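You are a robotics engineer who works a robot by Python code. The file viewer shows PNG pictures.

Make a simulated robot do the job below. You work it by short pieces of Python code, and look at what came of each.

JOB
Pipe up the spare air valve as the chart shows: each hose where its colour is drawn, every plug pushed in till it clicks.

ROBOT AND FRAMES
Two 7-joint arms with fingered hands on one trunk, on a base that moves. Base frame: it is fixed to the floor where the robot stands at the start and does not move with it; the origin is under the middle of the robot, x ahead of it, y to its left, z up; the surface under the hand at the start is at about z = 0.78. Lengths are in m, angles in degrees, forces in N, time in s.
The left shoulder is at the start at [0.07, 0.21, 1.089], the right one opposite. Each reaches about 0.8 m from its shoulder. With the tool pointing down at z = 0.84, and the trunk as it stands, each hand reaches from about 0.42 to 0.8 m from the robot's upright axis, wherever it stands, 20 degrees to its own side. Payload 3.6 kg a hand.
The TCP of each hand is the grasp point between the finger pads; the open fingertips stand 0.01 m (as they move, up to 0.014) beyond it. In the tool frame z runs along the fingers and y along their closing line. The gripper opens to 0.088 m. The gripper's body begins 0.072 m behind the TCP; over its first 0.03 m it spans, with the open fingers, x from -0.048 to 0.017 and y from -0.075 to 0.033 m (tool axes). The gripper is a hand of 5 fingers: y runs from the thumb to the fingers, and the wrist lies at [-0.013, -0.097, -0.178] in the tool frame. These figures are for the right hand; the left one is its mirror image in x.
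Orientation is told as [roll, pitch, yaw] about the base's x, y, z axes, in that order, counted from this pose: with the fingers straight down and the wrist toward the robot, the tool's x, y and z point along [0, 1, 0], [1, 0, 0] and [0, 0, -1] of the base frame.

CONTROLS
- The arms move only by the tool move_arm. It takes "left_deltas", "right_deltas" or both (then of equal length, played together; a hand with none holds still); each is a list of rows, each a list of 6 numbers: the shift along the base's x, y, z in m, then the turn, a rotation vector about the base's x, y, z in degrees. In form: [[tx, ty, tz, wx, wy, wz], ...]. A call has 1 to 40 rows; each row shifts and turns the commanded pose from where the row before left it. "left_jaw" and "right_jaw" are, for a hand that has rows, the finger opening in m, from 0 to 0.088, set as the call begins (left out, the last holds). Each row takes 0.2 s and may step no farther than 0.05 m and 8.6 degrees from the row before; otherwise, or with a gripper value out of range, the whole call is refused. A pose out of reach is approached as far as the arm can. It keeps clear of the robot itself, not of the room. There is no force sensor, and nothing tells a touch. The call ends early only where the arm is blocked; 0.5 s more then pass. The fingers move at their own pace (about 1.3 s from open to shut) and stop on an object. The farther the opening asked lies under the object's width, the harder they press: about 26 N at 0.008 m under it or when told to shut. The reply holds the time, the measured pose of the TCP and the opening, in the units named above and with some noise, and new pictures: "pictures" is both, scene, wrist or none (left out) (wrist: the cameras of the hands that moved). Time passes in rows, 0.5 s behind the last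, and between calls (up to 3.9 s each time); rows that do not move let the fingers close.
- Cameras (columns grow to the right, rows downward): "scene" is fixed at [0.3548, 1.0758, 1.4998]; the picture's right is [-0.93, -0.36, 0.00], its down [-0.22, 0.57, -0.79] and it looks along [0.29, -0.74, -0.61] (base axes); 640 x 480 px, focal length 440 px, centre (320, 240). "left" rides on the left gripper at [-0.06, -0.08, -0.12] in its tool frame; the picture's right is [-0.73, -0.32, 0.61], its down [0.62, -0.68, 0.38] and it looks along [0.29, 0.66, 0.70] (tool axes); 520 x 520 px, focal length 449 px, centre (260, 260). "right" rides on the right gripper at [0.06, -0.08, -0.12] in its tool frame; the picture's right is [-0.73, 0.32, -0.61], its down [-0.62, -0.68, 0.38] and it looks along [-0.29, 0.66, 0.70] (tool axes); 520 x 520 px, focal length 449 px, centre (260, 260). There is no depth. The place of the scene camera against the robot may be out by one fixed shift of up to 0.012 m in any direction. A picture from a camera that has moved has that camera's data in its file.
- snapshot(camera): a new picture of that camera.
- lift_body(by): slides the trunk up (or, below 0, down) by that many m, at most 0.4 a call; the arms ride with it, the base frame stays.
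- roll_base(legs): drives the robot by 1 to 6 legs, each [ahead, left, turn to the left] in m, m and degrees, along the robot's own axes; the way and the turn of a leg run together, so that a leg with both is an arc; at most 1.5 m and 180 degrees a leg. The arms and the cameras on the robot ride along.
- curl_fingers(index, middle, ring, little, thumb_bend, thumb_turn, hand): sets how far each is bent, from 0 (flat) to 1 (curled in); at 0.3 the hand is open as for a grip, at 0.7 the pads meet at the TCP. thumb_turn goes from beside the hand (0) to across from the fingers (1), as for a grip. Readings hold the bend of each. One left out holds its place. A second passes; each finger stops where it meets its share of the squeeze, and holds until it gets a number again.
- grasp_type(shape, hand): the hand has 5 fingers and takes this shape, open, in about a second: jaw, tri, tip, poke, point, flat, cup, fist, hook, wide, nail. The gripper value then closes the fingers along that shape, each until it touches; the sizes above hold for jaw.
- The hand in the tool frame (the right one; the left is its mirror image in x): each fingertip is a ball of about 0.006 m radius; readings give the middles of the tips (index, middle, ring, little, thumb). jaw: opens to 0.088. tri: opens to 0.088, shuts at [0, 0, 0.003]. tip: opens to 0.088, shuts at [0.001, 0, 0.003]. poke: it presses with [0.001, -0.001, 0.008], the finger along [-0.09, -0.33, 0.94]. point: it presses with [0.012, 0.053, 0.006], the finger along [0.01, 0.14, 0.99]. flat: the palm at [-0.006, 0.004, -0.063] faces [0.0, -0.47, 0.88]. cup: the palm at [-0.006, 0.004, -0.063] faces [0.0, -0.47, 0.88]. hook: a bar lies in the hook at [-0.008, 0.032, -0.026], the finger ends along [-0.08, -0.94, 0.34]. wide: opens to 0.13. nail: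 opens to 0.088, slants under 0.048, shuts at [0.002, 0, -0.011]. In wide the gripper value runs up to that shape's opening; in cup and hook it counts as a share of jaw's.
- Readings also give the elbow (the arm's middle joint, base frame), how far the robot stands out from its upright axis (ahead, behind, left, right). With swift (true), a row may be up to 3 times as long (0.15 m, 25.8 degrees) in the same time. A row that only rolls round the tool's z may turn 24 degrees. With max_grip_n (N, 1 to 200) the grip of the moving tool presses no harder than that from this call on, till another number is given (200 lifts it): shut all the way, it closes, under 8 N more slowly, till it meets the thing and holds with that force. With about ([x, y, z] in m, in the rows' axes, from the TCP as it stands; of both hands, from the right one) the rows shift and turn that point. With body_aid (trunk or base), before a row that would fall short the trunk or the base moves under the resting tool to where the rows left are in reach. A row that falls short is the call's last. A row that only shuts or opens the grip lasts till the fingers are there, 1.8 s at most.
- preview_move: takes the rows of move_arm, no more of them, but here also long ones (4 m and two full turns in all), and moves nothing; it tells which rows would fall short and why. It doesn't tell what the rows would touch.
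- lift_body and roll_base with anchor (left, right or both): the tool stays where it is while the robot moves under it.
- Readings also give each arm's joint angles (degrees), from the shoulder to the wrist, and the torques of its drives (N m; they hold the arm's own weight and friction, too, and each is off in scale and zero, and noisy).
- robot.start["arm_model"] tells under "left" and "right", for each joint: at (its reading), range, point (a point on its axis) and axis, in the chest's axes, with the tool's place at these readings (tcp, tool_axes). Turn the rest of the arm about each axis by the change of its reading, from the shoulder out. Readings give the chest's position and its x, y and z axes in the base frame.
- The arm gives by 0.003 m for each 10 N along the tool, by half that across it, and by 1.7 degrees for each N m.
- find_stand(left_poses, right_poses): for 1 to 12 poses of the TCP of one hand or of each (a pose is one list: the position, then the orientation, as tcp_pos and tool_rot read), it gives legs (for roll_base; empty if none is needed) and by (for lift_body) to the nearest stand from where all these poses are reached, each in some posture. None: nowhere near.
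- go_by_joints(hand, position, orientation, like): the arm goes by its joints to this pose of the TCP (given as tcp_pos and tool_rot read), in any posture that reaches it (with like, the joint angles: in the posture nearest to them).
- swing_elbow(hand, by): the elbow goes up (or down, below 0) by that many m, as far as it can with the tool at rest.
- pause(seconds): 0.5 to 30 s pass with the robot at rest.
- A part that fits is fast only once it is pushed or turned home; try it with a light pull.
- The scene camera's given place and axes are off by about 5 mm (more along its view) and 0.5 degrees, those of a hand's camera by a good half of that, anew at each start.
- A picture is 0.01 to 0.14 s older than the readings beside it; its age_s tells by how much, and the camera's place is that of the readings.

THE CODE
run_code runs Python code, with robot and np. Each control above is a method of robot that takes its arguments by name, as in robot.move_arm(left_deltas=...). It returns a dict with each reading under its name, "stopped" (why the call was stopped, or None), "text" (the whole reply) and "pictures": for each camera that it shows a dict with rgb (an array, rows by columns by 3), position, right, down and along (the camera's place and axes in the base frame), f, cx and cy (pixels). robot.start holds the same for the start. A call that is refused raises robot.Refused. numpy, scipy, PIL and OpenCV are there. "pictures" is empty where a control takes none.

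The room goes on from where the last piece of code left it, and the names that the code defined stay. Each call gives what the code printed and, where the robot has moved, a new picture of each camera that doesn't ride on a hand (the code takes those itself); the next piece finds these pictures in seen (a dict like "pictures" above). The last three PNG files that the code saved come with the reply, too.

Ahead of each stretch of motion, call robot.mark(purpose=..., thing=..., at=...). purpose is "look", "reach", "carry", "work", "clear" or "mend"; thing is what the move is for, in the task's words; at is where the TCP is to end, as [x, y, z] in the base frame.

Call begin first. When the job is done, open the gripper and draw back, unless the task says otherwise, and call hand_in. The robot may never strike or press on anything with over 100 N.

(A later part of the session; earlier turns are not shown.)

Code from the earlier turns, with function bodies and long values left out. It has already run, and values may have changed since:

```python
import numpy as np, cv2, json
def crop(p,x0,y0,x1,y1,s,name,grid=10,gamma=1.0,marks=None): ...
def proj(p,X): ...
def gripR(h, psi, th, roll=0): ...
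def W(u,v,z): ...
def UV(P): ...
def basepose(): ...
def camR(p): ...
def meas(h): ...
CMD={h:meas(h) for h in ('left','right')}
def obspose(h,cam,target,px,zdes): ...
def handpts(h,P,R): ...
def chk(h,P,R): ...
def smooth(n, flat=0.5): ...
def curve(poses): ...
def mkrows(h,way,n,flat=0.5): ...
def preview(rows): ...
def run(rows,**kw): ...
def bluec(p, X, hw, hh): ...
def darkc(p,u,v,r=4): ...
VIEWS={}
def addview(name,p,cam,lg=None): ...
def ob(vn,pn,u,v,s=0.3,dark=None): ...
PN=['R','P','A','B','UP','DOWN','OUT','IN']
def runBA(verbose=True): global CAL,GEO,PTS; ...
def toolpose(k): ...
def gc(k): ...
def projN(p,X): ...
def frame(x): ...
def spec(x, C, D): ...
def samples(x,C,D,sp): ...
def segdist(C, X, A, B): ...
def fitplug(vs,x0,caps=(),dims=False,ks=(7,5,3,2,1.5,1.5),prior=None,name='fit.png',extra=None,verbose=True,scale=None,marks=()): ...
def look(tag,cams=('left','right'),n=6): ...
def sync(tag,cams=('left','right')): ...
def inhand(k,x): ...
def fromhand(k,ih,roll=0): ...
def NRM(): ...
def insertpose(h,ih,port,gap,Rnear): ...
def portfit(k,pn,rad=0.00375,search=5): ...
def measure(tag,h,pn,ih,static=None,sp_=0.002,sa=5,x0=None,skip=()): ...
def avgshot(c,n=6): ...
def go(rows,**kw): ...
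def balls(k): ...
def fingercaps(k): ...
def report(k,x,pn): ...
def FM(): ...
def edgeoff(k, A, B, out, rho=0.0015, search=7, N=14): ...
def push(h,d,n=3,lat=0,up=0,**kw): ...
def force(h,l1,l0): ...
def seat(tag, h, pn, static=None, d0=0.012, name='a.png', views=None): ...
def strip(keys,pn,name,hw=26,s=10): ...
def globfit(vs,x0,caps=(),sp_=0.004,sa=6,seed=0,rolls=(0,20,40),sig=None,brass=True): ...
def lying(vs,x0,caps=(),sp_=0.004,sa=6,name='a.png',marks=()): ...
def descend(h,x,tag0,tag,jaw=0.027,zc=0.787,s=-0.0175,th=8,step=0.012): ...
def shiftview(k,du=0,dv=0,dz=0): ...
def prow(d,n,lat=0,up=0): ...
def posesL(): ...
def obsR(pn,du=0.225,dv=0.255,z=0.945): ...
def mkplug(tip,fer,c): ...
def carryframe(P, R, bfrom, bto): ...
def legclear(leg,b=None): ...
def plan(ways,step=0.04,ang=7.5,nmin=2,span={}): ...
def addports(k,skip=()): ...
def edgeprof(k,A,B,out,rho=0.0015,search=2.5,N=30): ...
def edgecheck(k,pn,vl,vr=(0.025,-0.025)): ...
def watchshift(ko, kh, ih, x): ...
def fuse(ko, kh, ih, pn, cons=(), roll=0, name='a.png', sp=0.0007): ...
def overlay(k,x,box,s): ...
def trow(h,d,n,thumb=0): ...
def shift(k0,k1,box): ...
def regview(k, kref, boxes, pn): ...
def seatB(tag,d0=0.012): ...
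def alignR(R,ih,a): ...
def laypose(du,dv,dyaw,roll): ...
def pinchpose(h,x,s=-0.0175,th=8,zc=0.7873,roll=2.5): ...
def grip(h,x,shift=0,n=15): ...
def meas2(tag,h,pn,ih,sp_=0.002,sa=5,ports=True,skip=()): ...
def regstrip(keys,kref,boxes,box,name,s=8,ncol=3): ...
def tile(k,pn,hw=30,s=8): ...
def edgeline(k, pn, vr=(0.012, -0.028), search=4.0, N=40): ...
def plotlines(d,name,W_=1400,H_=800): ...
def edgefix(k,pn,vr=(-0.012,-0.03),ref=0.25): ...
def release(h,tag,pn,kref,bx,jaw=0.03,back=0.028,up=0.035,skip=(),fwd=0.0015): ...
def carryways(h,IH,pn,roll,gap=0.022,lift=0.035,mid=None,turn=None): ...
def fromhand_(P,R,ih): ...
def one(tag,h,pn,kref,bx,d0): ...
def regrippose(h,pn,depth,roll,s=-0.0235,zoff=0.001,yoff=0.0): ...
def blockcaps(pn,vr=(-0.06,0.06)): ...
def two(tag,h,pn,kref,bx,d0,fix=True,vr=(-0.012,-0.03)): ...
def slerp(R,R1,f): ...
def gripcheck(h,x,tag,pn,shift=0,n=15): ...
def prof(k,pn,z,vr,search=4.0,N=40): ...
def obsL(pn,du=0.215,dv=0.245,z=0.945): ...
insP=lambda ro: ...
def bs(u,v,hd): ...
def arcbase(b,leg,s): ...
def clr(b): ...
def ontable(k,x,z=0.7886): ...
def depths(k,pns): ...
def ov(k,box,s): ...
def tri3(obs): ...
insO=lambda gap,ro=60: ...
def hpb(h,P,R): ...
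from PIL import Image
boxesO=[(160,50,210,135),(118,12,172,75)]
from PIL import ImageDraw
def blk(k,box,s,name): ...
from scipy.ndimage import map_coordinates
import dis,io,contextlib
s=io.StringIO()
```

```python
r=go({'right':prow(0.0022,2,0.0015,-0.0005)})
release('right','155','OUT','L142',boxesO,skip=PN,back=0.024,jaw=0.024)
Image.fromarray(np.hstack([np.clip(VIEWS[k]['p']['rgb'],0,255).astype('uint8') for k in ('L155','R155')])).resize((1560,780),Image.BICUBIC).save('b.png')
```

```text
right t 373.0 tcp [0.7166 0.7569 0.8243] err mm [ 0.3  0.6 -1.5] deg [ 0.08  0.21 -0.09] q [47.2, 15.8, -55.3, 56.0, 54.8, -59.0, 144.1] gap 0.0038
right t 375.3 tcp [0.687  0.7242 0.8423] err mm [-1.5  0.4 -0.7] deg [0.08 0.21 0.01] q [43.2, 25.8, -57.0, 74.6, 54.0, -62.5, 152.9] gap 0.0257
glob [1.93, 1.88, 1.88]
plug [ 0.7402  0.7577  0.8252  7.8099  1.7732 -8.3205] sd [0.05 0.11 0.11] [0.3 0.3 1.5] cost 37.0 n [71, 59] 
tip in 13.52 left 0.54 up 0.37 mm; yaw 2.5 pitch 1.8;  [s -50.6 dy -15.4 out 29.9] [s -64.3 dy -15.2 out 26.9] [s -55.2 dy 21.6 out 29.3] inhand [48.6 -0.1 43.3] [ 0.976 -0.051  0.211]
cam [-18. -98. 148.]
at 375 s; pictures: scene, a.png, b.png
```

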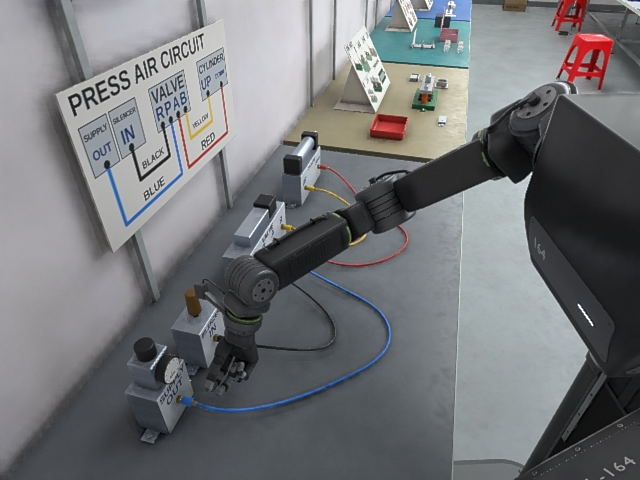

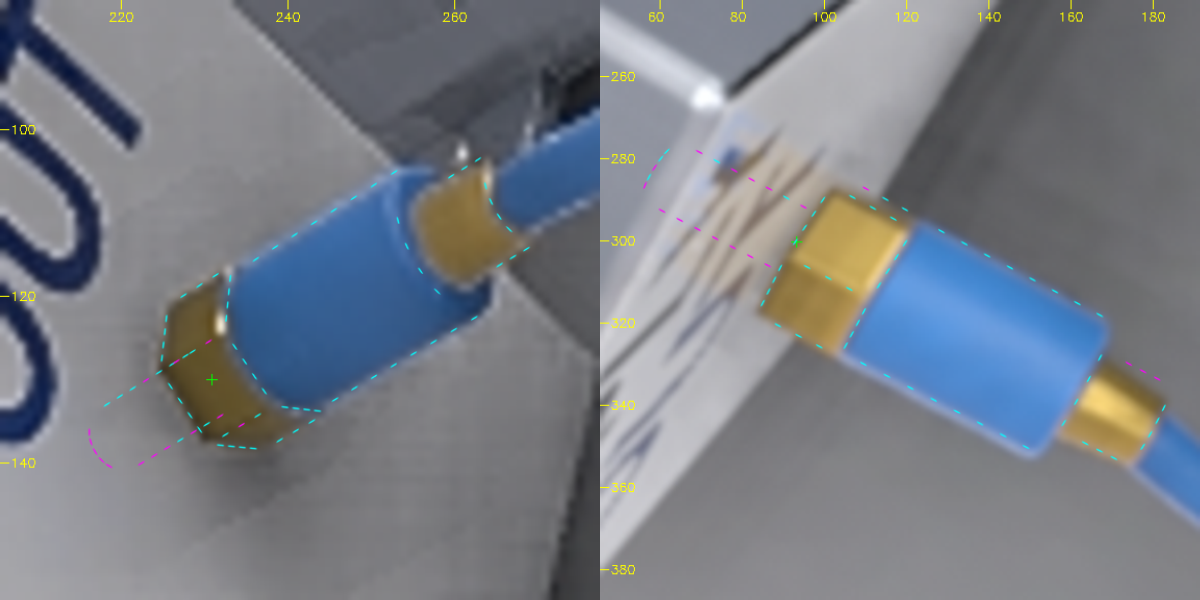

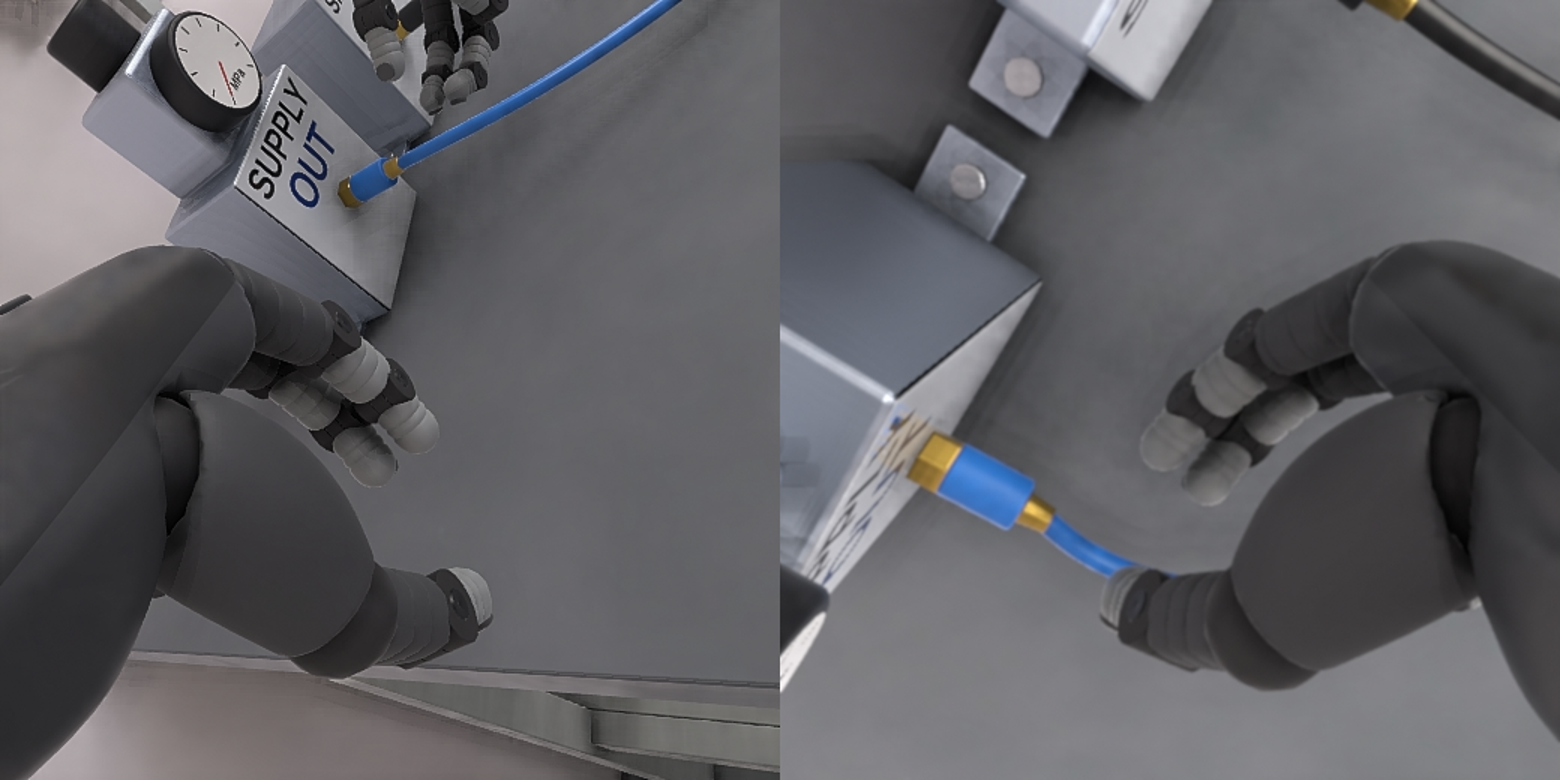

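```python
crop(VIEWS['R155']['p'],55,262,135,342,12,'a.png',grid=10)
depths('R155',['OUT'])
print(GEO, FM().T@(PTS['OUT']))
print([k for k in VIEWS][-70:])
```

```text
glob [0.99, 0.96, 0.95]
R155 OUT [-0.97  0.72  0.02] [10.1 -2.1 -3. ]
[0.8079 5.3381 0.8253 0.7818 0.8804] [0.8079 0.6856 0.8253]
['R119', 'L120', 'R120', 'L121', 'R121', 'L122', 'R122', 'L123', 'R123', 'L124', 'R124', 'S6', 'L125', 'R125', 'R126', 'R127', 'L128', 'R128', 'L129', 'R129', 'L130', 'R130', 'L131', 'R131', 'L132', 'R132', 'L133', 'R133', 'L134', 'R134', 'L135', 'R135', 'L136', 'R136', 'L137', 'R137', 'S7', 'L138', 'R138', 'R139', 'R140', 'R141', 'L142', 'R142', 'L143', 'R143', 'L144', 'R144', 'L145', 'R145', 'L146', 'R146', 'L147', 'R147', 'L148', 'R148', 'L149', 'R149', 'L150', 'R150', 'L151', 'R151', 'L152', 'R152', 'L153', 'R153', 'L154', 'R154', 'L155', 'R155']
at 375 s; pictures: a.png
```

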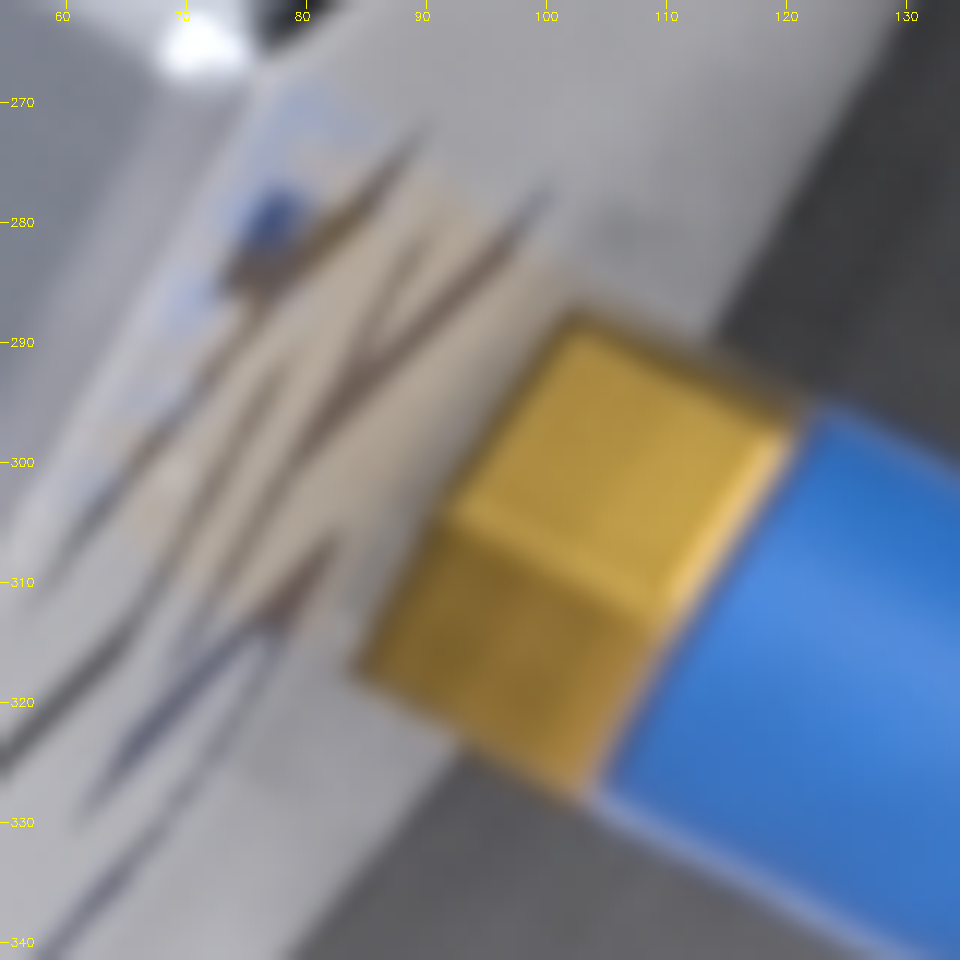

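```python
ims=[]
for k in VIEWS:
    if k[0] in 'LR':
        c=gc(k); 
        for pn in PN:
            d=FM().T@(np.array(c['position'])-PTS[pn])
            if -0.035<d[0]<-0.004:
                uv=np.ravel(projN(c,np.array([PTS[pn]])))
                if 15<uv[0]<505 and 15<uv[1]<505 and np.linalg.norm(d)<0.3:
                    print(k,pn,(d*1000).round(),uv.round())
```

```text
R15 R [-12.   5. 148.] [110. 255.]
R15 P [-12.  65. 148.] [215. 111.]
R23 R [-14. -16. 180.] [ 74. 309.]
R23 P [-14.  44. 180.] [160. 178.]
R23 A [-14. 104. 180.] [235.  62.]
R26 IN [-13. -35. 144.] [104. 262.]
R31 IN [-25. -60. 173.] [ 73. 300.]
L35 A [-22. -61. 156.] [334. 111.]
L35 B [-22.  -1. 156.] [433. 254.]
L51 P [ -18. -105.  183.] [280.  58.]
L51 A [-18. -45. 183.] [360. 167.]
L51 B [-18.  15. 183.] [450. 291.]
L64 A [-31. -97.  92.] [488. 103.]
L65 A [-31. -97.  92.] [488. 102.]
L66 P [  -6. -121.  155.] [198.  26.]
L66 A [ -6. -61. 155.] [286. 144.]
L66 B [ -6.  -1. 155.] [389. 280.]
L74 P [ -23. -108.  185.] [277.  54.]
L74 A [-23. -48. 185.] [359. 160.]
L74 B [-23.  12. 185.] [451. 281.]
L83 A [-12. -61. 153.] [314. 120.]
L83 B [-12.  -2. 153.] [417. 262.]
L91 P [ -12. -105.  185.] [268.  73.]
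L91 A [-12. -44. 185.] [347. 181.]
L91 B [-12.  15. 185.] [436. 304.]
L95 UP [-17.  -1. 154.] [420. 267.]
L102 UP [ -8.  11. 183.] [424. 299.]
L106 P [-16. -63. 155.] [313. 118.]
L106 A [-16.  -2. 155.] [415. 257.]
L113 R [  -8. -108.  186.] [259.  74.]
L113 P [ -8. -48. 186.] [335. 181.]
L113 A [ -8.  12. 186.] [423. 303.]
L117 DOWN [-17.  51. 147.] [413. 260.]
L124 DOWN [-10.  77. 167.] [430. 305.]
R128 P [-14.  20. 147.] [123. 252.]
R128 A [-14.  80. 147.] [231. 122.]
R128 B [-14. 140. 147.] [318.  19.]
R137 P [-11.   4. 179.] [ 93. 298.]
R137 A [-11.  64. 179.] [181. 174.]
R137 B [-11. 124. 179.] [254.  71.]
R143 OUT [-11. -70. 132.] [118. 261.]
R155 OUT [-18. -98. 148.] [ 93. 300.]
at 375 s; pictures: none, as the robot has not moved
```

```python
def til(k,pn,hw=26,s=8):
    c=gc(k); u,v=np.ravel(projN(c,np.array([PTS[pn]-NRM()*0.002])))
    a=np.clip(VIEWS[k]['p']['rgb'],0,255).astype('uint8')
    im=Image.fromarray(a).crop((int(u-hw),int(v-hw),int(u+hw),int(v+hw))).resize((2*hw*s,2*hw*s),Image.BICUBIC)
    ImageDraw.Draw(im).text((5,5),k+' '+pn,fill=(255,0,0))
    return np.array(im)
L=[('R23','R'),('R31','IN'),('L91','B'),('L102','UP'),('L113','A'),('L124','DOWN'),('R137','P'),('R155','OUT')]
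T=[til(*a) for a in L]
Image.fromarray(np.vstack([np.hstack(T[:4]),np.hstack(T[4:])])).save('a.png')
for k,pn in L: depths(k,[pn])
```

```text
glob [0.93, 0.9, 0.89]
R23 R [-0.09  0.18 -0.01] [3.6 0.2 2. ]
glob [0.98, 0.95, 0.94]
R31 IN [0.58 0.62 0.01] [ 5.3  0.4 29.4]
glob [1.04, 1.0, 0.99]
L91 B [-0.01  0.07  0.01] [ 4.4 -0.2  3.2]
glob [1.01, 0.97, 0.94]
L102 UP [ 0.71 -0.32 -0.01] [ 4.8  0.7 25. ]
glob [1.02, 1.0, 0.97]
L113 A [-0.13 -0.    0.  ] [ 4.2  0.  40. ]
glob [1.01, 0.98, 0.95]
L124 DOWN [ 1.2   0.97 -0.01] [3.7 1.1 6. ]
glob [0.93, 0.9, 0.89]
R137 P [ 0.24 -1.08  0.04] [ 6.8 -2.8 20.4]
glob [0.99, 0.96, 0.95]
R155 OUT [-0.97  0.72  0.02] [10.1 -2.1 -3. ]
at 375 s; pictures: a.png
```

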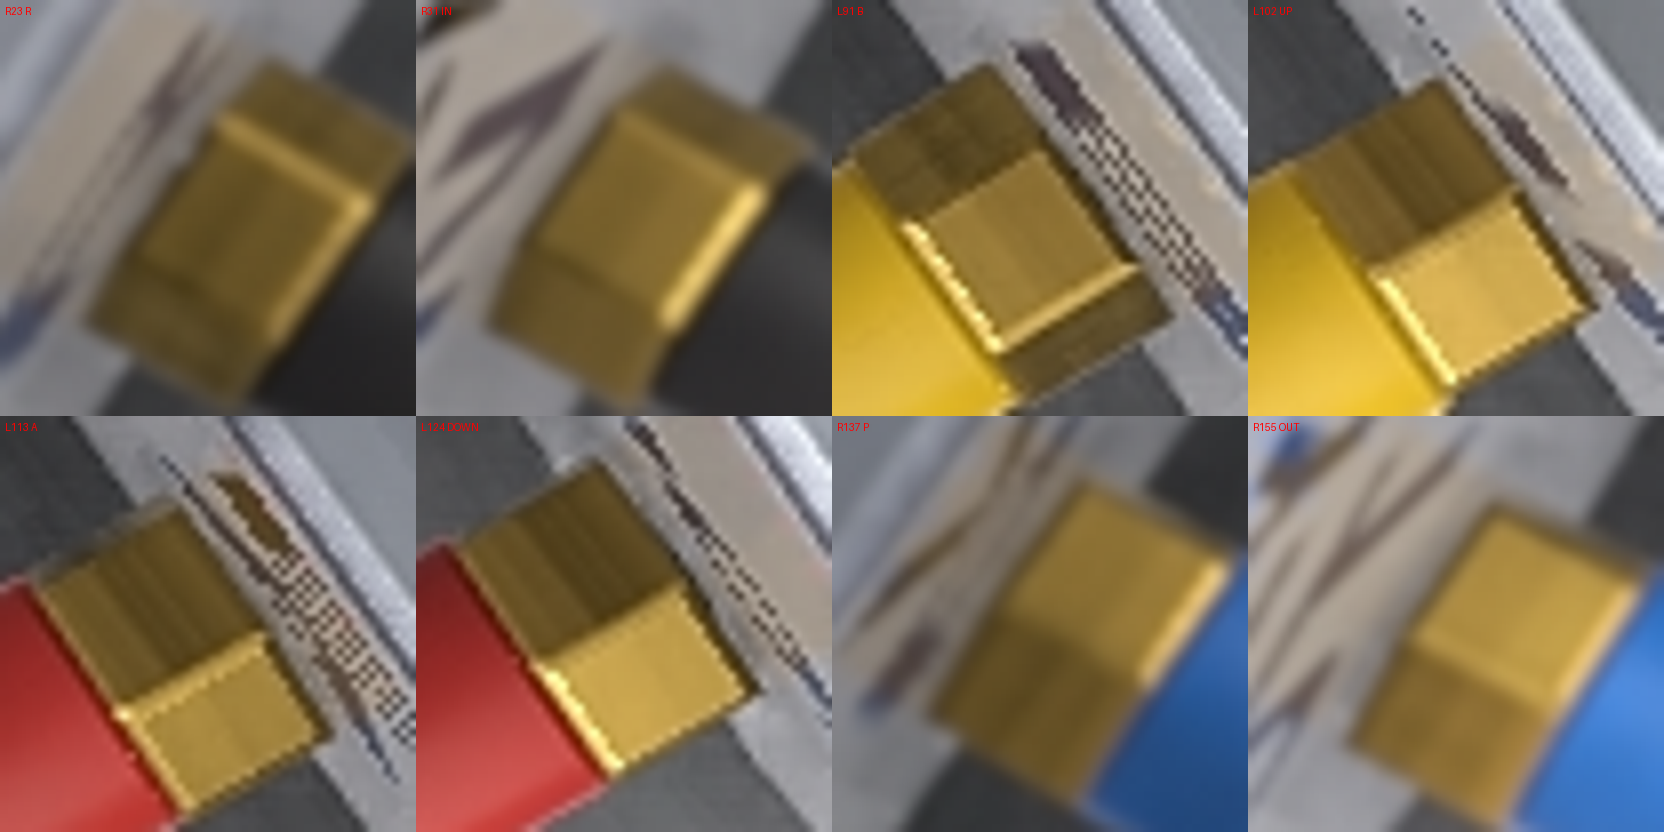

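```python
def mprof(k,pn,lat=(-0.003,0.003),r=0.0058):
    c=gc(k); a=VIEWS[k]['p']['rgb'].astype(float)
    n=NRM(); d=np.array(c['position'])-PTS[pn]; d-=n*(d@n); d/=np.linalg.norm(d); e=np.cross(n,d)
    S=np.arange(-0.013,0.0131,0.0002)
    out=[]
    for l in np.linspace(lat[0],lat[1],9):
        X=PTS[pn]+d*r+e*l+S[:,None]*n
        uv=projN(c,X)
        out.append(np.stack([map_coordinates(a[...,j],[uv[:,1],uv[:,0]],order=1) for j in range(3)],1))
    return S*1000,np.median(out,0)
Wd,Hd=1400,200
img=Image.new('RGB',(Wd,Hd*8),'white'); dr=ImageDraw.Draw(img)
for i,(k,pn) in enumerate(L):
    S,pf=mprof(k,pn)
    y0=Hd*i
    X=lambda s:(s+13)/26*Wd
    for s in range(-13,14):
        dr.line([X(s),y0,X(s),y0+Hd],fill=(220,220,220)); dr.text((X(s)+2,y0+2),str(s),fill='black')
    dr.line([0,y0+Hd-30,Wd,y0+Hd-30],fill=(150,150,150))
    ch=pf[:,0]-pf[:,2]
    dr.line([(X(s),y0+Hd-30-np.clip(v,-15,60)*2.6) for s,v in zip(S,ch)],fill='red',width=2)
    dr.line([(X(s),y0+Hd-30-v*0.8) for s,v in zip(S,pf[:,2])],fill='blue',width=2)
    dr.text((10,y0+20),k+' '+pn,fill='black')
img.save('a.png')
```

```text
at 375 s; pictures: a.png
```

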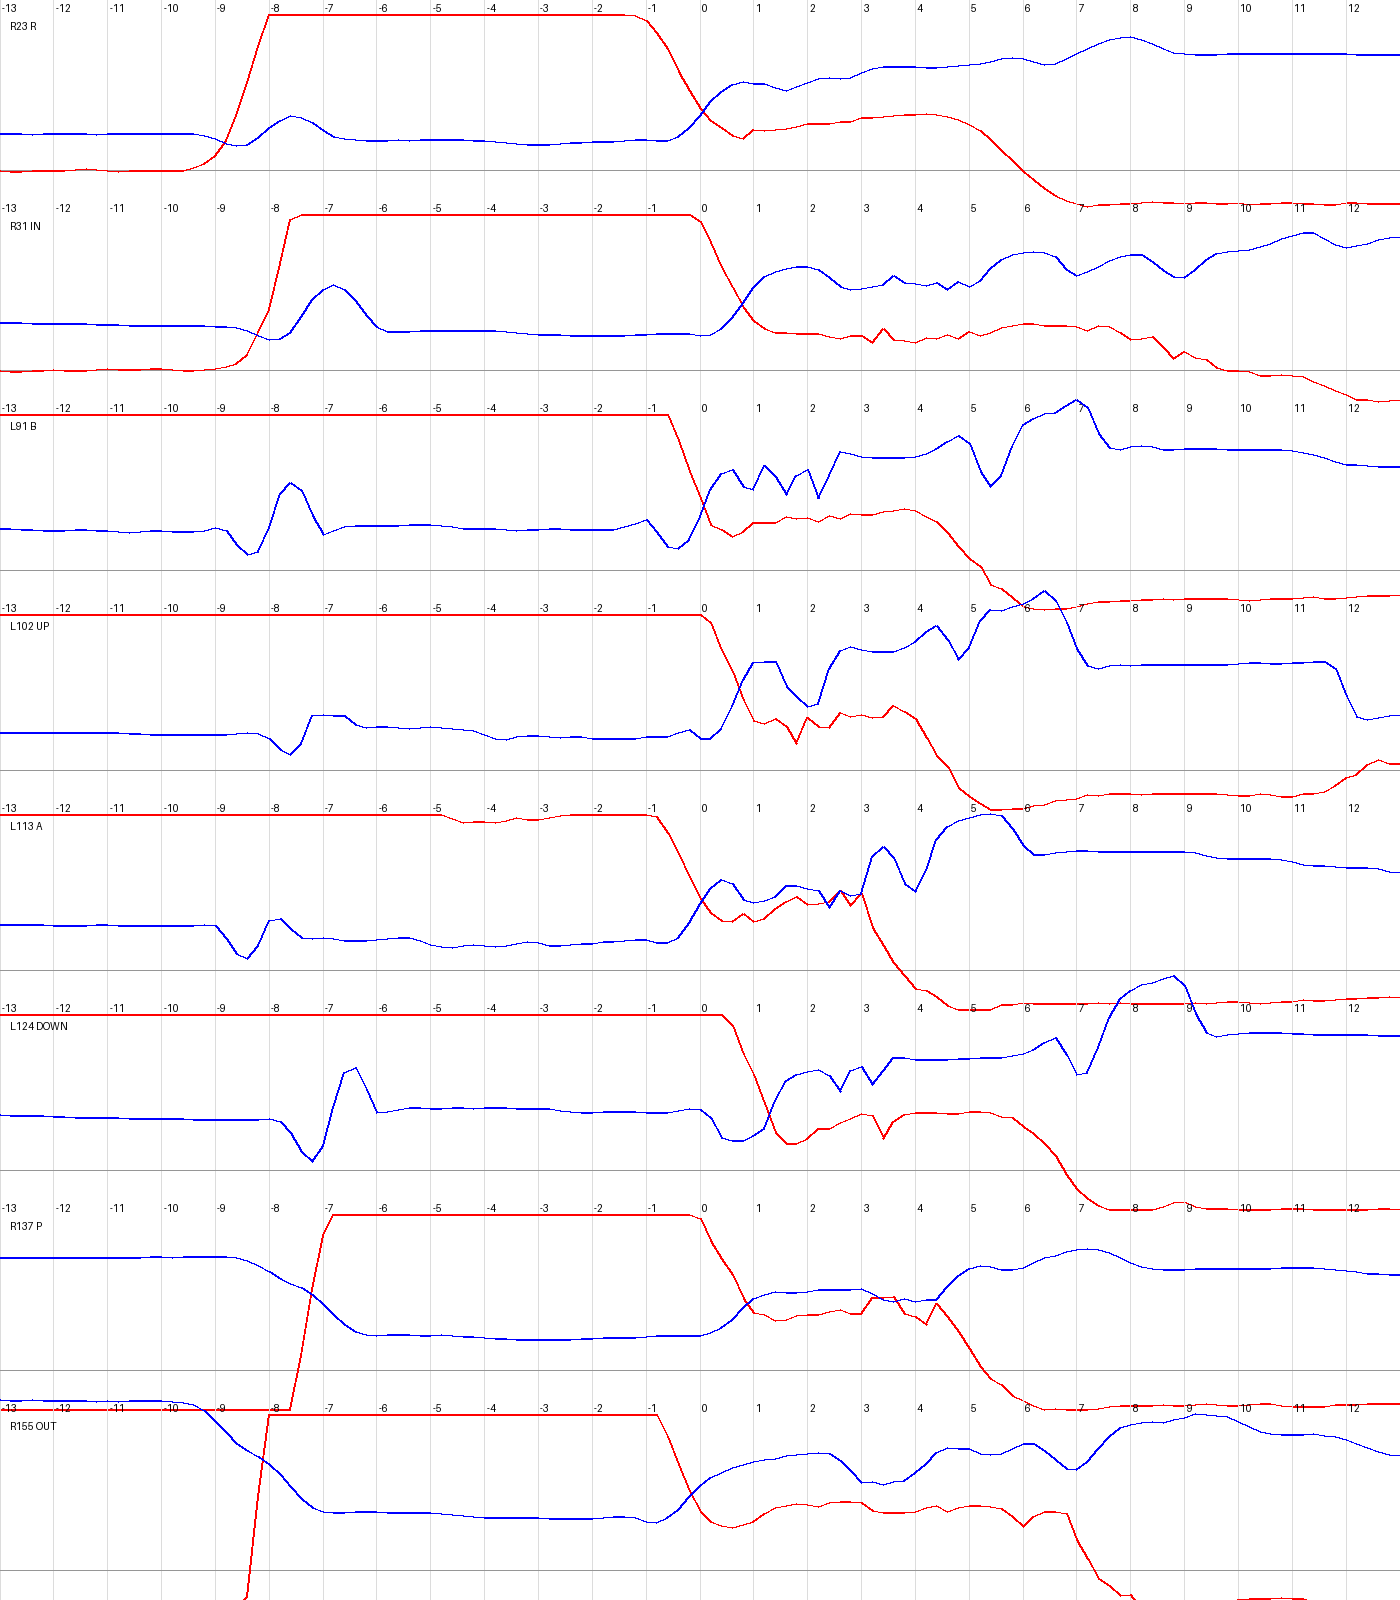

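```python
cR=np.array([[-0.73,0.32,-0.61],[-0.62,-0.68,0.38],[-0.29,0.66,0.70]])
cp=np.array([0.06,-0.08,-0.12])
def pr(P,R,X):
    d=cR@(R.T@(X-P)-cp); return 260+449*d[:2]/d[2]
best=[]
for uc in (0.765,0.78):
  for vc in np.arange(0.30,0.50,0.03):
    for zc in (1.08,1.12):
      for psi in (-5,5,15,25):
        for th in (8,15,22):
          for ro in (25,35,45,55):
            R=gripR('right',psi,th,ro); P=W(uc,vc,zc)-R@cp
            uv=np.array([pr(P,R,PTS[n]) for n in ('IN','R','P','A')])
            m=min(uv[:3].min(),(520-uv[:3]).min(),(430-uv[:3].sum(1)).min()*0.7)
            best.append((m,uc,vc,zc,psi,th,ro,uv.round(),P,R))
best.sort(key=lambda a:-a[0])
for b in best[:14]:
    print(np.round(b[:7],3),b[7].tolist(),UV(b[8]).round(3),chk('right',b[8],b[9])[1:3])
```

```text
[35.103  0.765  0.33   1.12  25.    22.    55.   ] [[53.0, 323.0], [252.0, 110.0], [322.0, 35.0], [399.0, -48.0]] [0.734 0.387 0.978] (np.float64(0.0), 25)
[29.379  0.765  0.3    1.12  25.    22.    55.   ] [[29.0, 348.0], [220.0, 145.0], [286.0, 73.0], [359.0, -5.0]] [0.734 0.357 0.978] (np.float64(0.0), 23)
[28.708  0.765  0.45   1.12  15.    15.    35.   ] [[42.0, 347.0], [256.0, 103.0], [310.0, 41.0], [362.0, -19.0]] [0.737 0.455 0.966] (np.float64(0.0), 12)
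[24.807  0.765  0.48   1.12  25.     8.    35.   ] [[25.0, 255.0], [294.0, 76.0], [360.0, 33.0], [422.0, -8.0]] [0.722 0.473 0.97 ] (np.float64(0.0), 14)
[23.274  0.78   0.33   1.12  15.    15.    55.   ] [[54.0, 343.0], [237.0, 114.0], [301.0, 34.0], [372.0, -54.0]] [0.743 0.387 0.979] (np.float64(0.0), 18)
[23.154  0.765  0.39   1.12  15.    15.    45.   ] [[34.0, 343.0], [239.0, 97.0], [300.0, 23.0], [363.0, -52.0]] [0.733 0.421 0.97 ] (np.float64(0.0), 17)
[22.922  0.78   0.33   1.08  25.    22.    55.   ] [[37.0, 360.0], [263.0, 122.0], [345.0, 36.0], [437.0, -61.0]] [0.749 0.387 0.938] (np.float64(0.0), 24)
[21.98  0.78  0.3   1.12  5.    8.   55.  ] [[24.0, 374.0], [181.0, 138.0], [235.0, 55.0], [296.0, -36.0]] [0.738 0.359 0.982] (np.float64(0.0), 16)
[21.428  0.765  0.39   1.08  25.    22.    45.   ] [[30.0, 357.0], [286.0, 100.0], [365.0, 21.0], [445.0, -60.0]] [0.742 0.422 0.929] (np.float64(0.0), 21)
[19.533  0.765  0.39   1.12  25.    22.    45.   ] [[62.0, 340.0], [284.0, 118.0], [351.0, 51.0], [420.0, -19.0]] [0.742 0.422 0.969] (np.float64(0.0), 17)
[19.308  0.765  0.36   1.12  25.    22.    45.   ] [[32.0, 371.0], [251.0, 151.0], [318.0, 85.0], [386.0, 16.0]] [0.742 0.392 0.969] (np.float64(0.0), 18)
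[19.231  0.78   0.3    1.12  15.    15.    55.   ] [[32.0, 370.0], [208.0, 151.0], [269.0, 75.0], [336.0, -9.0]] [0.743 0.357 0.979] (np.float64(0.0), 19)
[18.491  0.78   0.33   1.12  25.    15.    55.   ] [[18.0, 304.0], [243.0, 107.0], [319.0, 40.0], [402.0, -33.0]] [0.734 0.379 0.979] (np.float64(0.0), 19)
[18.193  0.78   0.39   1.12  25.    15.    45.   ] [[27.0, 324.0], [274.0, 118.0], [346.0, 58.0], [419.0, -3.0]] [0.743 0.415 0.97 ] (np.float64(0.0), 16)
at 375 s; pictures: none, as the robot has not moved
```

```python
b=best[0]; Pf,Rf=b[8],b[9]
P0,R0=CMD['right']
ways=[(W(0.735,0.62,0.895),slerp(R0,Rf,0.2)),(W(0.728,0.53,0.955),slerp(R0,Rf,0.6)),(Pf,Rf)]
for P,R in ways: print(chk('right',P,R)[1:3],handpts('right',P,R))
robot.mark(purpose='clear',thing='blue plug in SUPPLY OUT',at=[float(a) for a in Pf])
r=go(plan({'right':ways},step=0.035),right_jaw=0.088)
look('156',n=8)
print(regview('L156','L142',boxesO,'OUT'))
Image.fromarray(np.clip(VIEWS['R156']['p']['rgb'],0,255).astype('uint8')).resize((1300,1300),Image.BICUBIC).save('a.png')
regstrip(['L142','L156'],'L142',boxesO,(245,0,305,40),'b.png',s=12,ncol=2)
```

```text
(np.float64(0.0), 11) {'tcp': [0.735, 0.62, 0.895], 'thumb': [0.733, 0.646, 0.937], 'index': [0.742, 0.596, 0.853], 'little': [0.699, 0.587, 0.857], 'knuck': [0.737, 0.558, 0.891], 'wrist': [0.687, 0.52, 1.065], 'cam': [0.77, 0.551, 1.031]}
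(np.float64(0.0), 15) {'tcp': [0.728, 0.53, 0.955], 'thumb': [0.722, 0.557, 0.997], 'index': [0.739, 0.505, 0.914], 'little': [0.696, 0.493, 0.917], 'knuck': [0.735, 0.469, 0.953], 'wrist': [0.68, 0.431, 1.126], 'cam': [0.761, 0.467, 1.094]}
(np.float64(0.0), 25) {'tcp': [0.734, 0.387, 0.978], 'thumb': [0.724, 0.414, 1.018], 'index': [0.748, 0.362, 0.938], 'little': [0.706, 0.346, 0.939], 'knuck': [0.745, 0.326, 0.978], 'wrist': [0.685, 0.289, 1.149], 'cam': [0.765, 0.33, 1.12]}
right t 379.1 tcp [0.6902 0.4535 0.9777] err mm [-2.4 -2.8 -0.1] deg [-0.11  0.01 -0.32] q [31.8, 74.9, -41.0, 105.4, 83.0, -63.4, 127.7] gap 0.0876
[0.265 0.705]
at 379 s; pictures: scene, a.png, b.png
```

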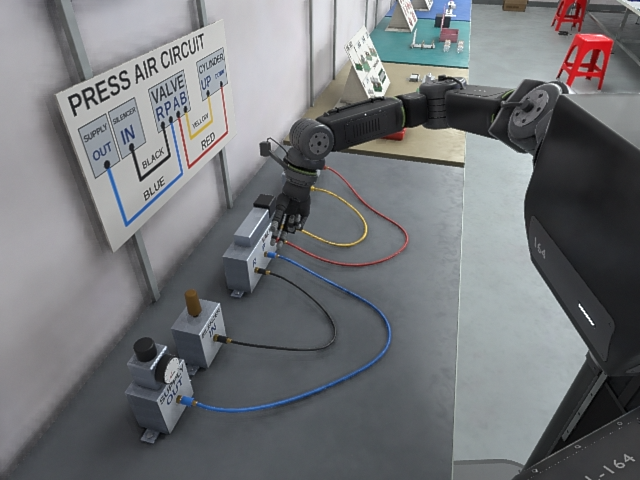

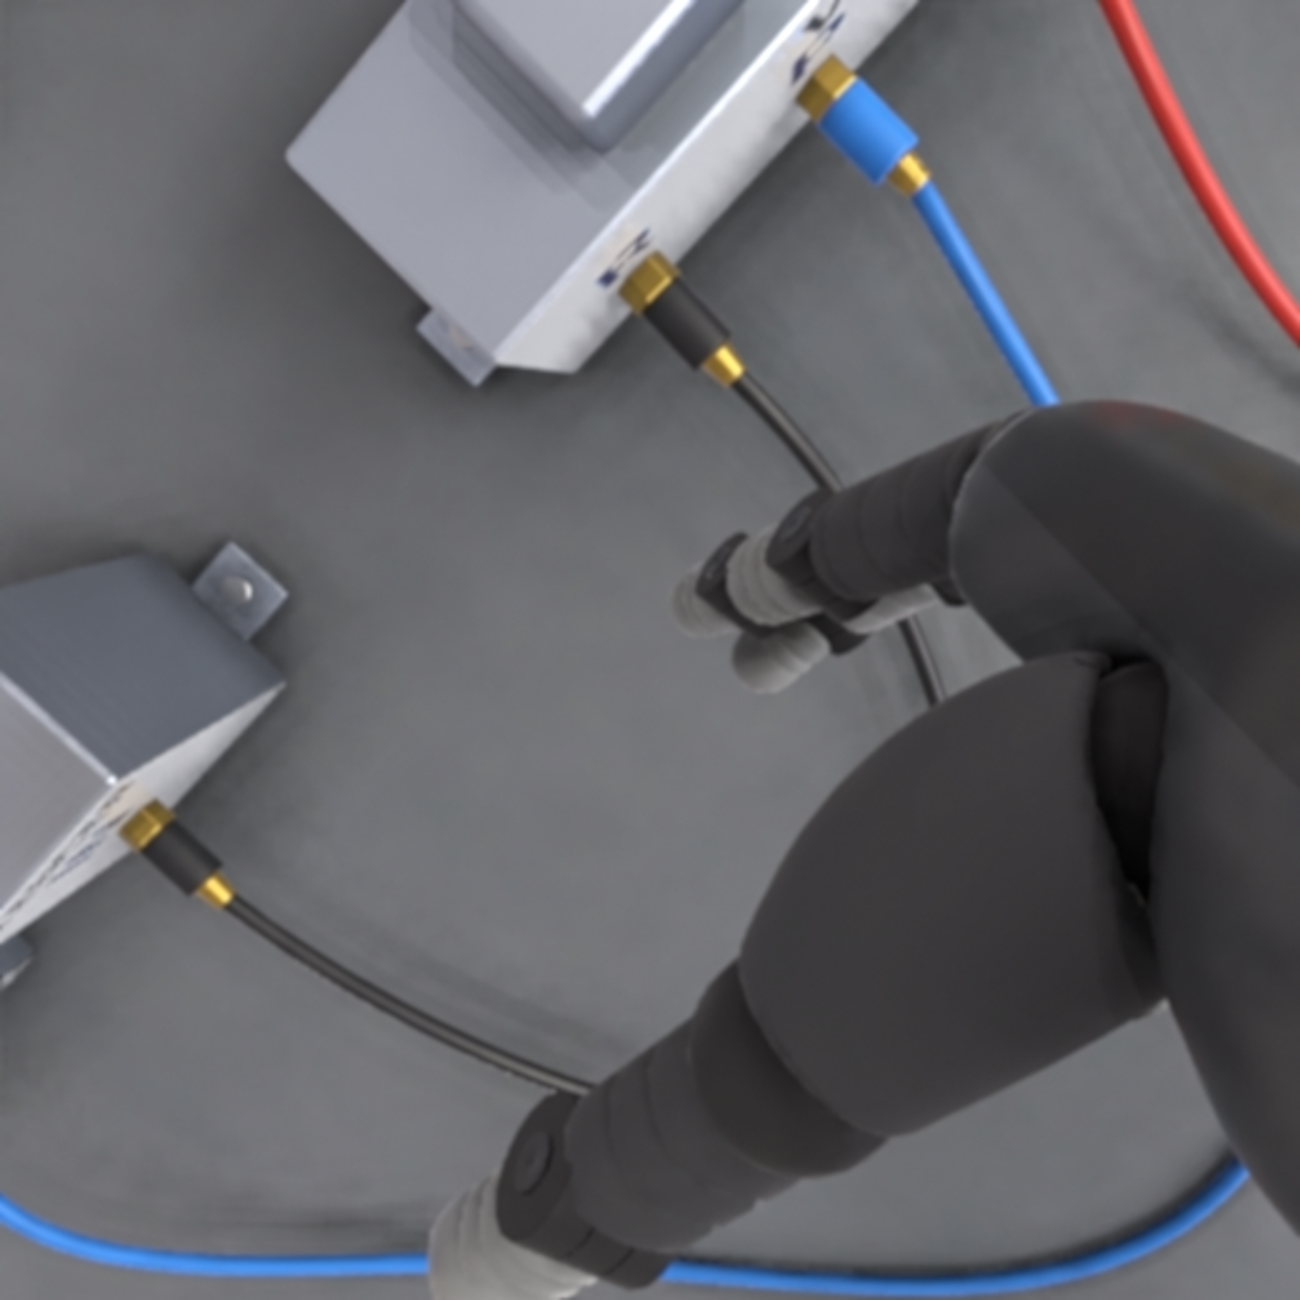

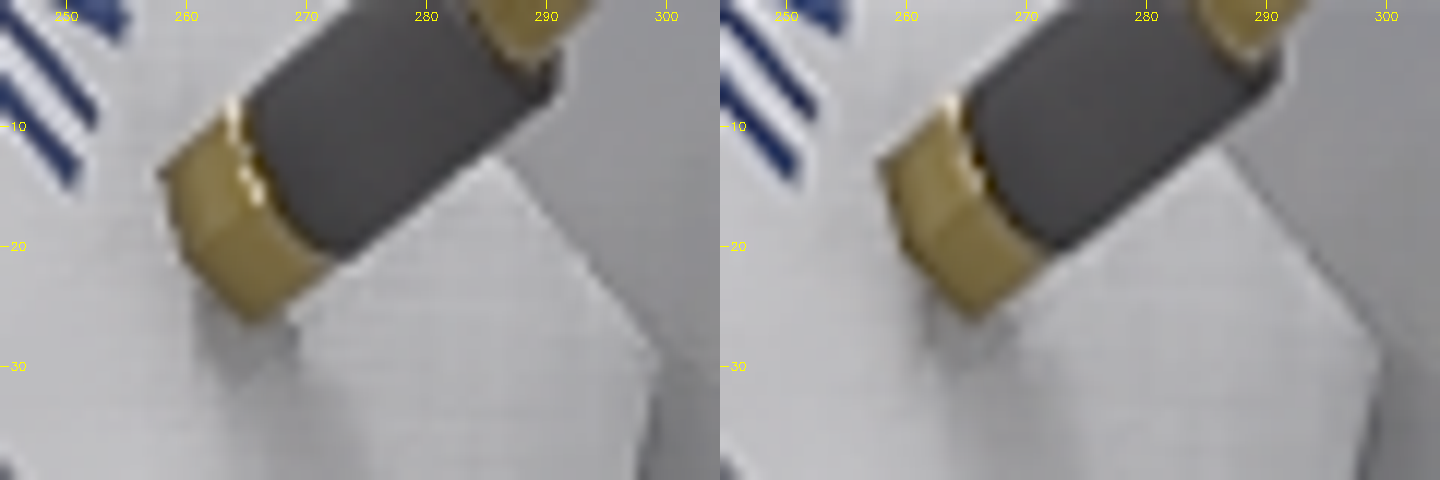

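```python
L2=[('R156','IN'),('R156','R'),('R156','P')]
T=[til(*a,hw=24,s=10) for a in L2]
top=np.hstack(T)
img=Image.new('RGB',(1440,200*3),'white'); dr=ImageDraw.Draw(img)
Wd=1440
for i,(k,pn) in enumerate(L2):
    S,pf=mprof(k,pn)
    y0=200*i
    X=lambda s:(s+13)/26*Wd
    for s in range(-13,14):
        dr.line([X(s),y0,X(s),y0+200],fill=(220,220,220)); dr.text((X(s)+2,y0+2),str(s),fill='black')
    dr.line([0,y0+150,Wd,y0+150],fill=(150,150,150))
    ch=pf[:,0]-pf[:,2]
    dr.line([(X(s),y0+150-np.clip(v,-35,105)*1.3) for s,v in zip(S,ch)],fill='red',width=2)
    dr.line([(X(s),y0+190-v*0.8) for s,v in zip(S,pf[:,2])],fill='blue',width=2)
    dr.text((10,y0+20),k+' '+pn,fill='black')
Image.fromarray(np.vstack([top,np.array(img)])).save('a.png')
depths('R156',['IN','R','P'])
sc=avgshot('scene',8)
crop(sc,110,120,430,450,4,'b.png',grid=50)
```

```text
glob [1.02, 0.99, 0.98]
R156 IN [-0.75 -0.92 -0.  ] [ 5.1 -0.2 24.8]
glob [1.02, 1.0, 1.0]
R156 R [-0.84 -0.16  0.  ] [4.2 0.7 0.2]
glob [1.04, 1.0, 0.98]
R156 P [-0.88 -1.63  0.01] [ 5.6 -1.  15. ]
at 379 s; pictures: a.png, b.png
```

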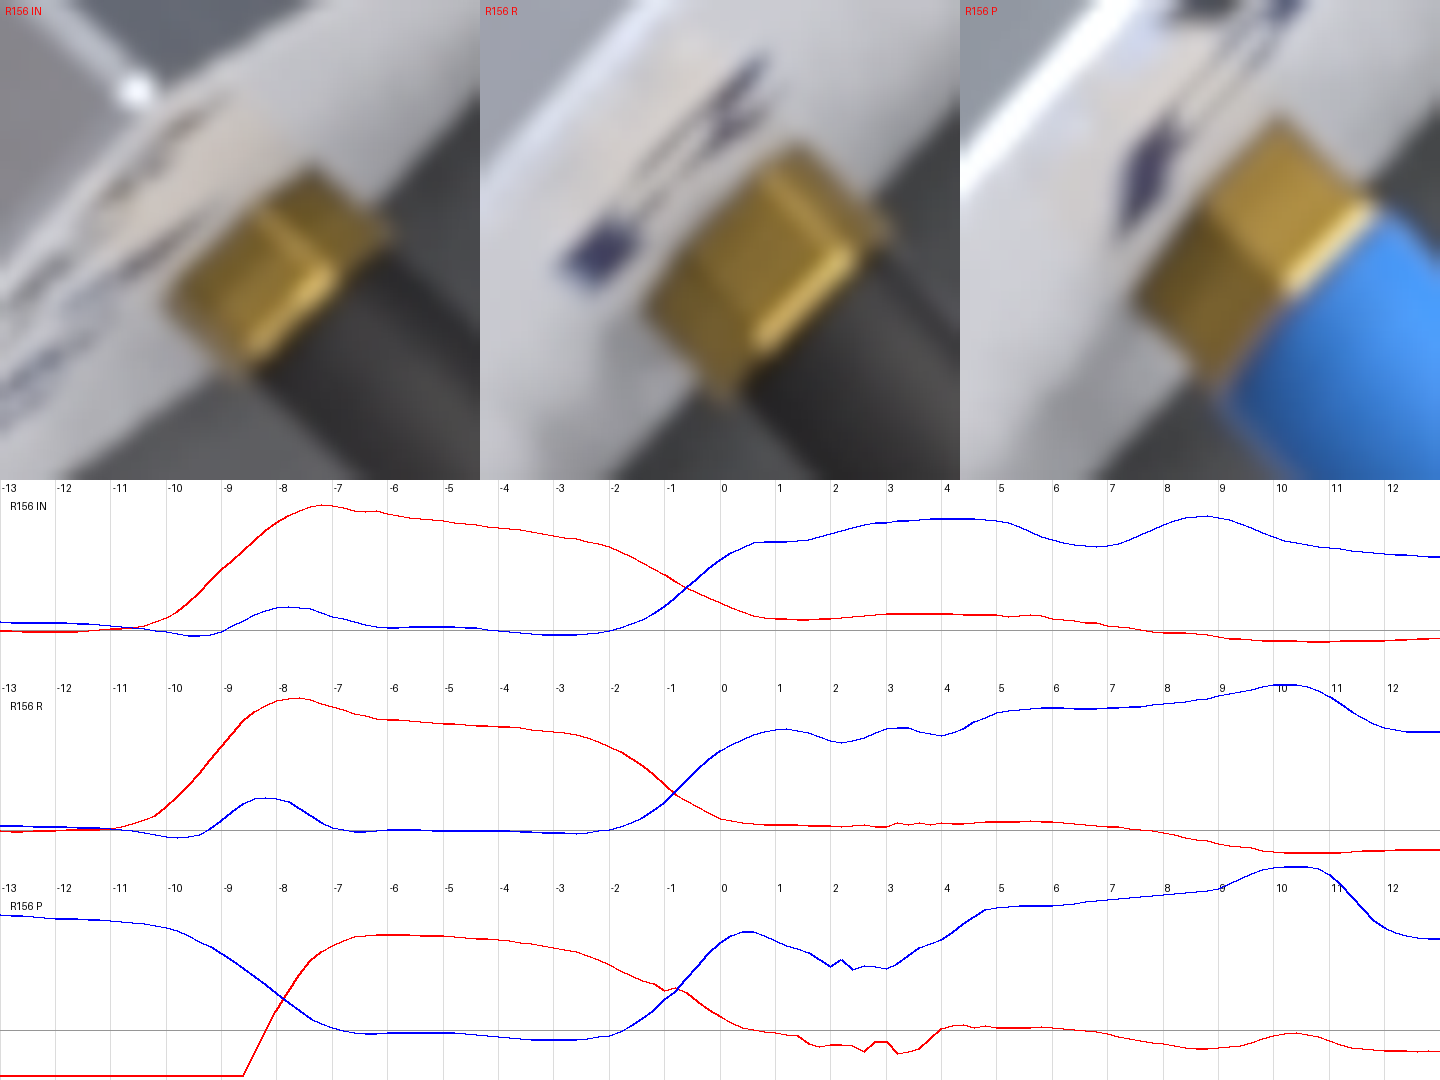

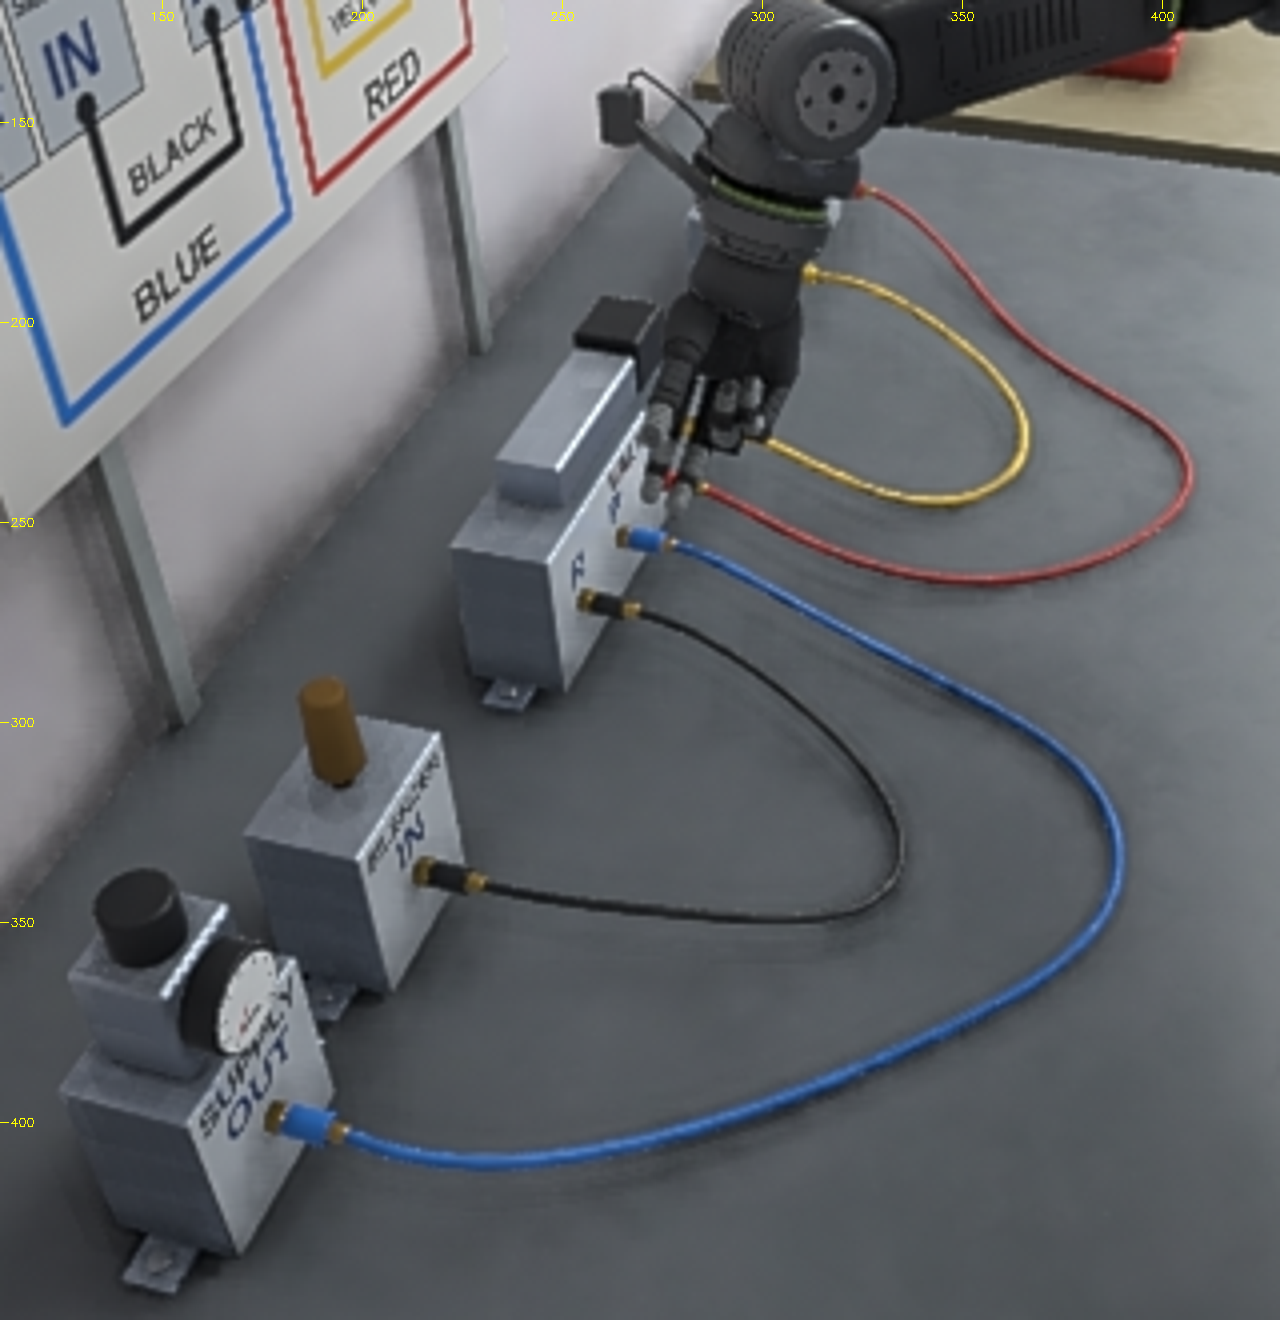

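```python
Pr,Rr=CMD['right']; Pl,Rl=CMD['left']
for uvz in [(0.60,0.27,1.0),(0.58,0.22,1.0),(0.56,0.2,1.02)]:
    P=W(*uvz)
    print(uvz,chk('right',P,Rr)[:3],{k:np.round(proj(sc,W(*v))).tolist() for k,v in handpts('right',P,Rr).items()})
for uvz in [(0.60,0.90,0.96),(0.58,0.92,0.98)]:
    P=W(*uvz); print(uvz,chk('left',P,Rl),handpts('left',P,Rl))
print(preview(plan({'right':[(W(0.58,0.22,1.0),Rr)],'left':[(W(0.60,0.90,0.96),Rl)]})))
```

```text
(0.6, 0.27, 1.0) (array([ 44., 113., -74., 124., 107., -39., 106.]), np.float64(0.0), 20) {'tcp': [353.0, 204.0], 'thumb': [355.0, 195.0], 'index': [348.0, 212.0], 'little': [369.0, 211.0], 'knuck': [354.0, 188.0], 'wrist': [391.0, 110.0], 'cam': [347.0, 127.0]}
(0.58, 0.22, 1.0) (array([ 54., 118., -85., 120., 114., -43.,  92.]), np.float64(0.0), 24) {'tcp': [367.0, 193.0], 'thumb': [370.0, 184.0], 'index': [362.0, 202.0], 'little': [381.0, 201.0], 'knuck': [367.0, 179.0], 'wrist': [404.0, 102.0], 'cam': [362.0, 119.0]}
(0.56, 0.2, 1.02) (array([ 61., 124., -88., 120., 115., -48.,  87.]), np.float64(0.0), 23) {'tcp': [378.0, 182.0], 'thumb': [382.0, 172.0], 'index': [373.0, 191.0], 'little': [392.0, 190.0], 'knuck': [378.0, 168.0], 'wrist': [416.0, 90.0], 'cam': [374.0, 107.0]}
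(0.6, 0.9, 0.96) (array([  82.,   57., -103.,   88.,  133.,  -42.,  -72.]), np.float64(0.0), 31, array([0.27, 1.05, 1.22])) {'tcp': [0.6, 0.9, 0.96], 'thumb': [0.575, 0.942, 0.951], 'index': [0.621, 0.856, 0.966], 'little': [0.653, 0.88, 0.985], 'knuck': [0.604, 0.872, 1.015], 'wrist': [0.542, 1.012, 1.12], 'cam': [0.495, 0.952, 1.063]}
(0.58, 0.92, 0.98) (array([  89.,   61., -109.,   91.,  137.,  -44.,  -75.]), np.float64(0.0), 27, array([0.25, 1.06, 1.24])) {'tcp': [0.58, 0.92, 0.98], 'thumb': [0.555, 0.962, 0.971], 'index': [0.601, 0.876, 0.986], 'little': [0.633, 0.9, 1.005], 'knuck': [0.584, 0.892, 1.035], 'wrist': [0.522, 1.032, 1.14], 'cam': [0.475, 0.972, 1.083]}
every row is in reach
left fingertips at the last pose, as now bent (base frame): [[0.515, 0.931, 0.96], [0.528, 0.939, 0.961], [0.516, 0.975, 1.005], [0.522, 0.982, 1.011], [0.496, 0.969, 0.953]]
right fingertips at the last pose, as now bent (base frame): [[0.574, 0.252, 0.959], [0.56, 0.25, 0.955], [0.532, 0.236, 1.025], [0.523, 0.231, 1.026], [0.543, 0.302, 1.039]]
None
at 379 s; pictures: scene
```

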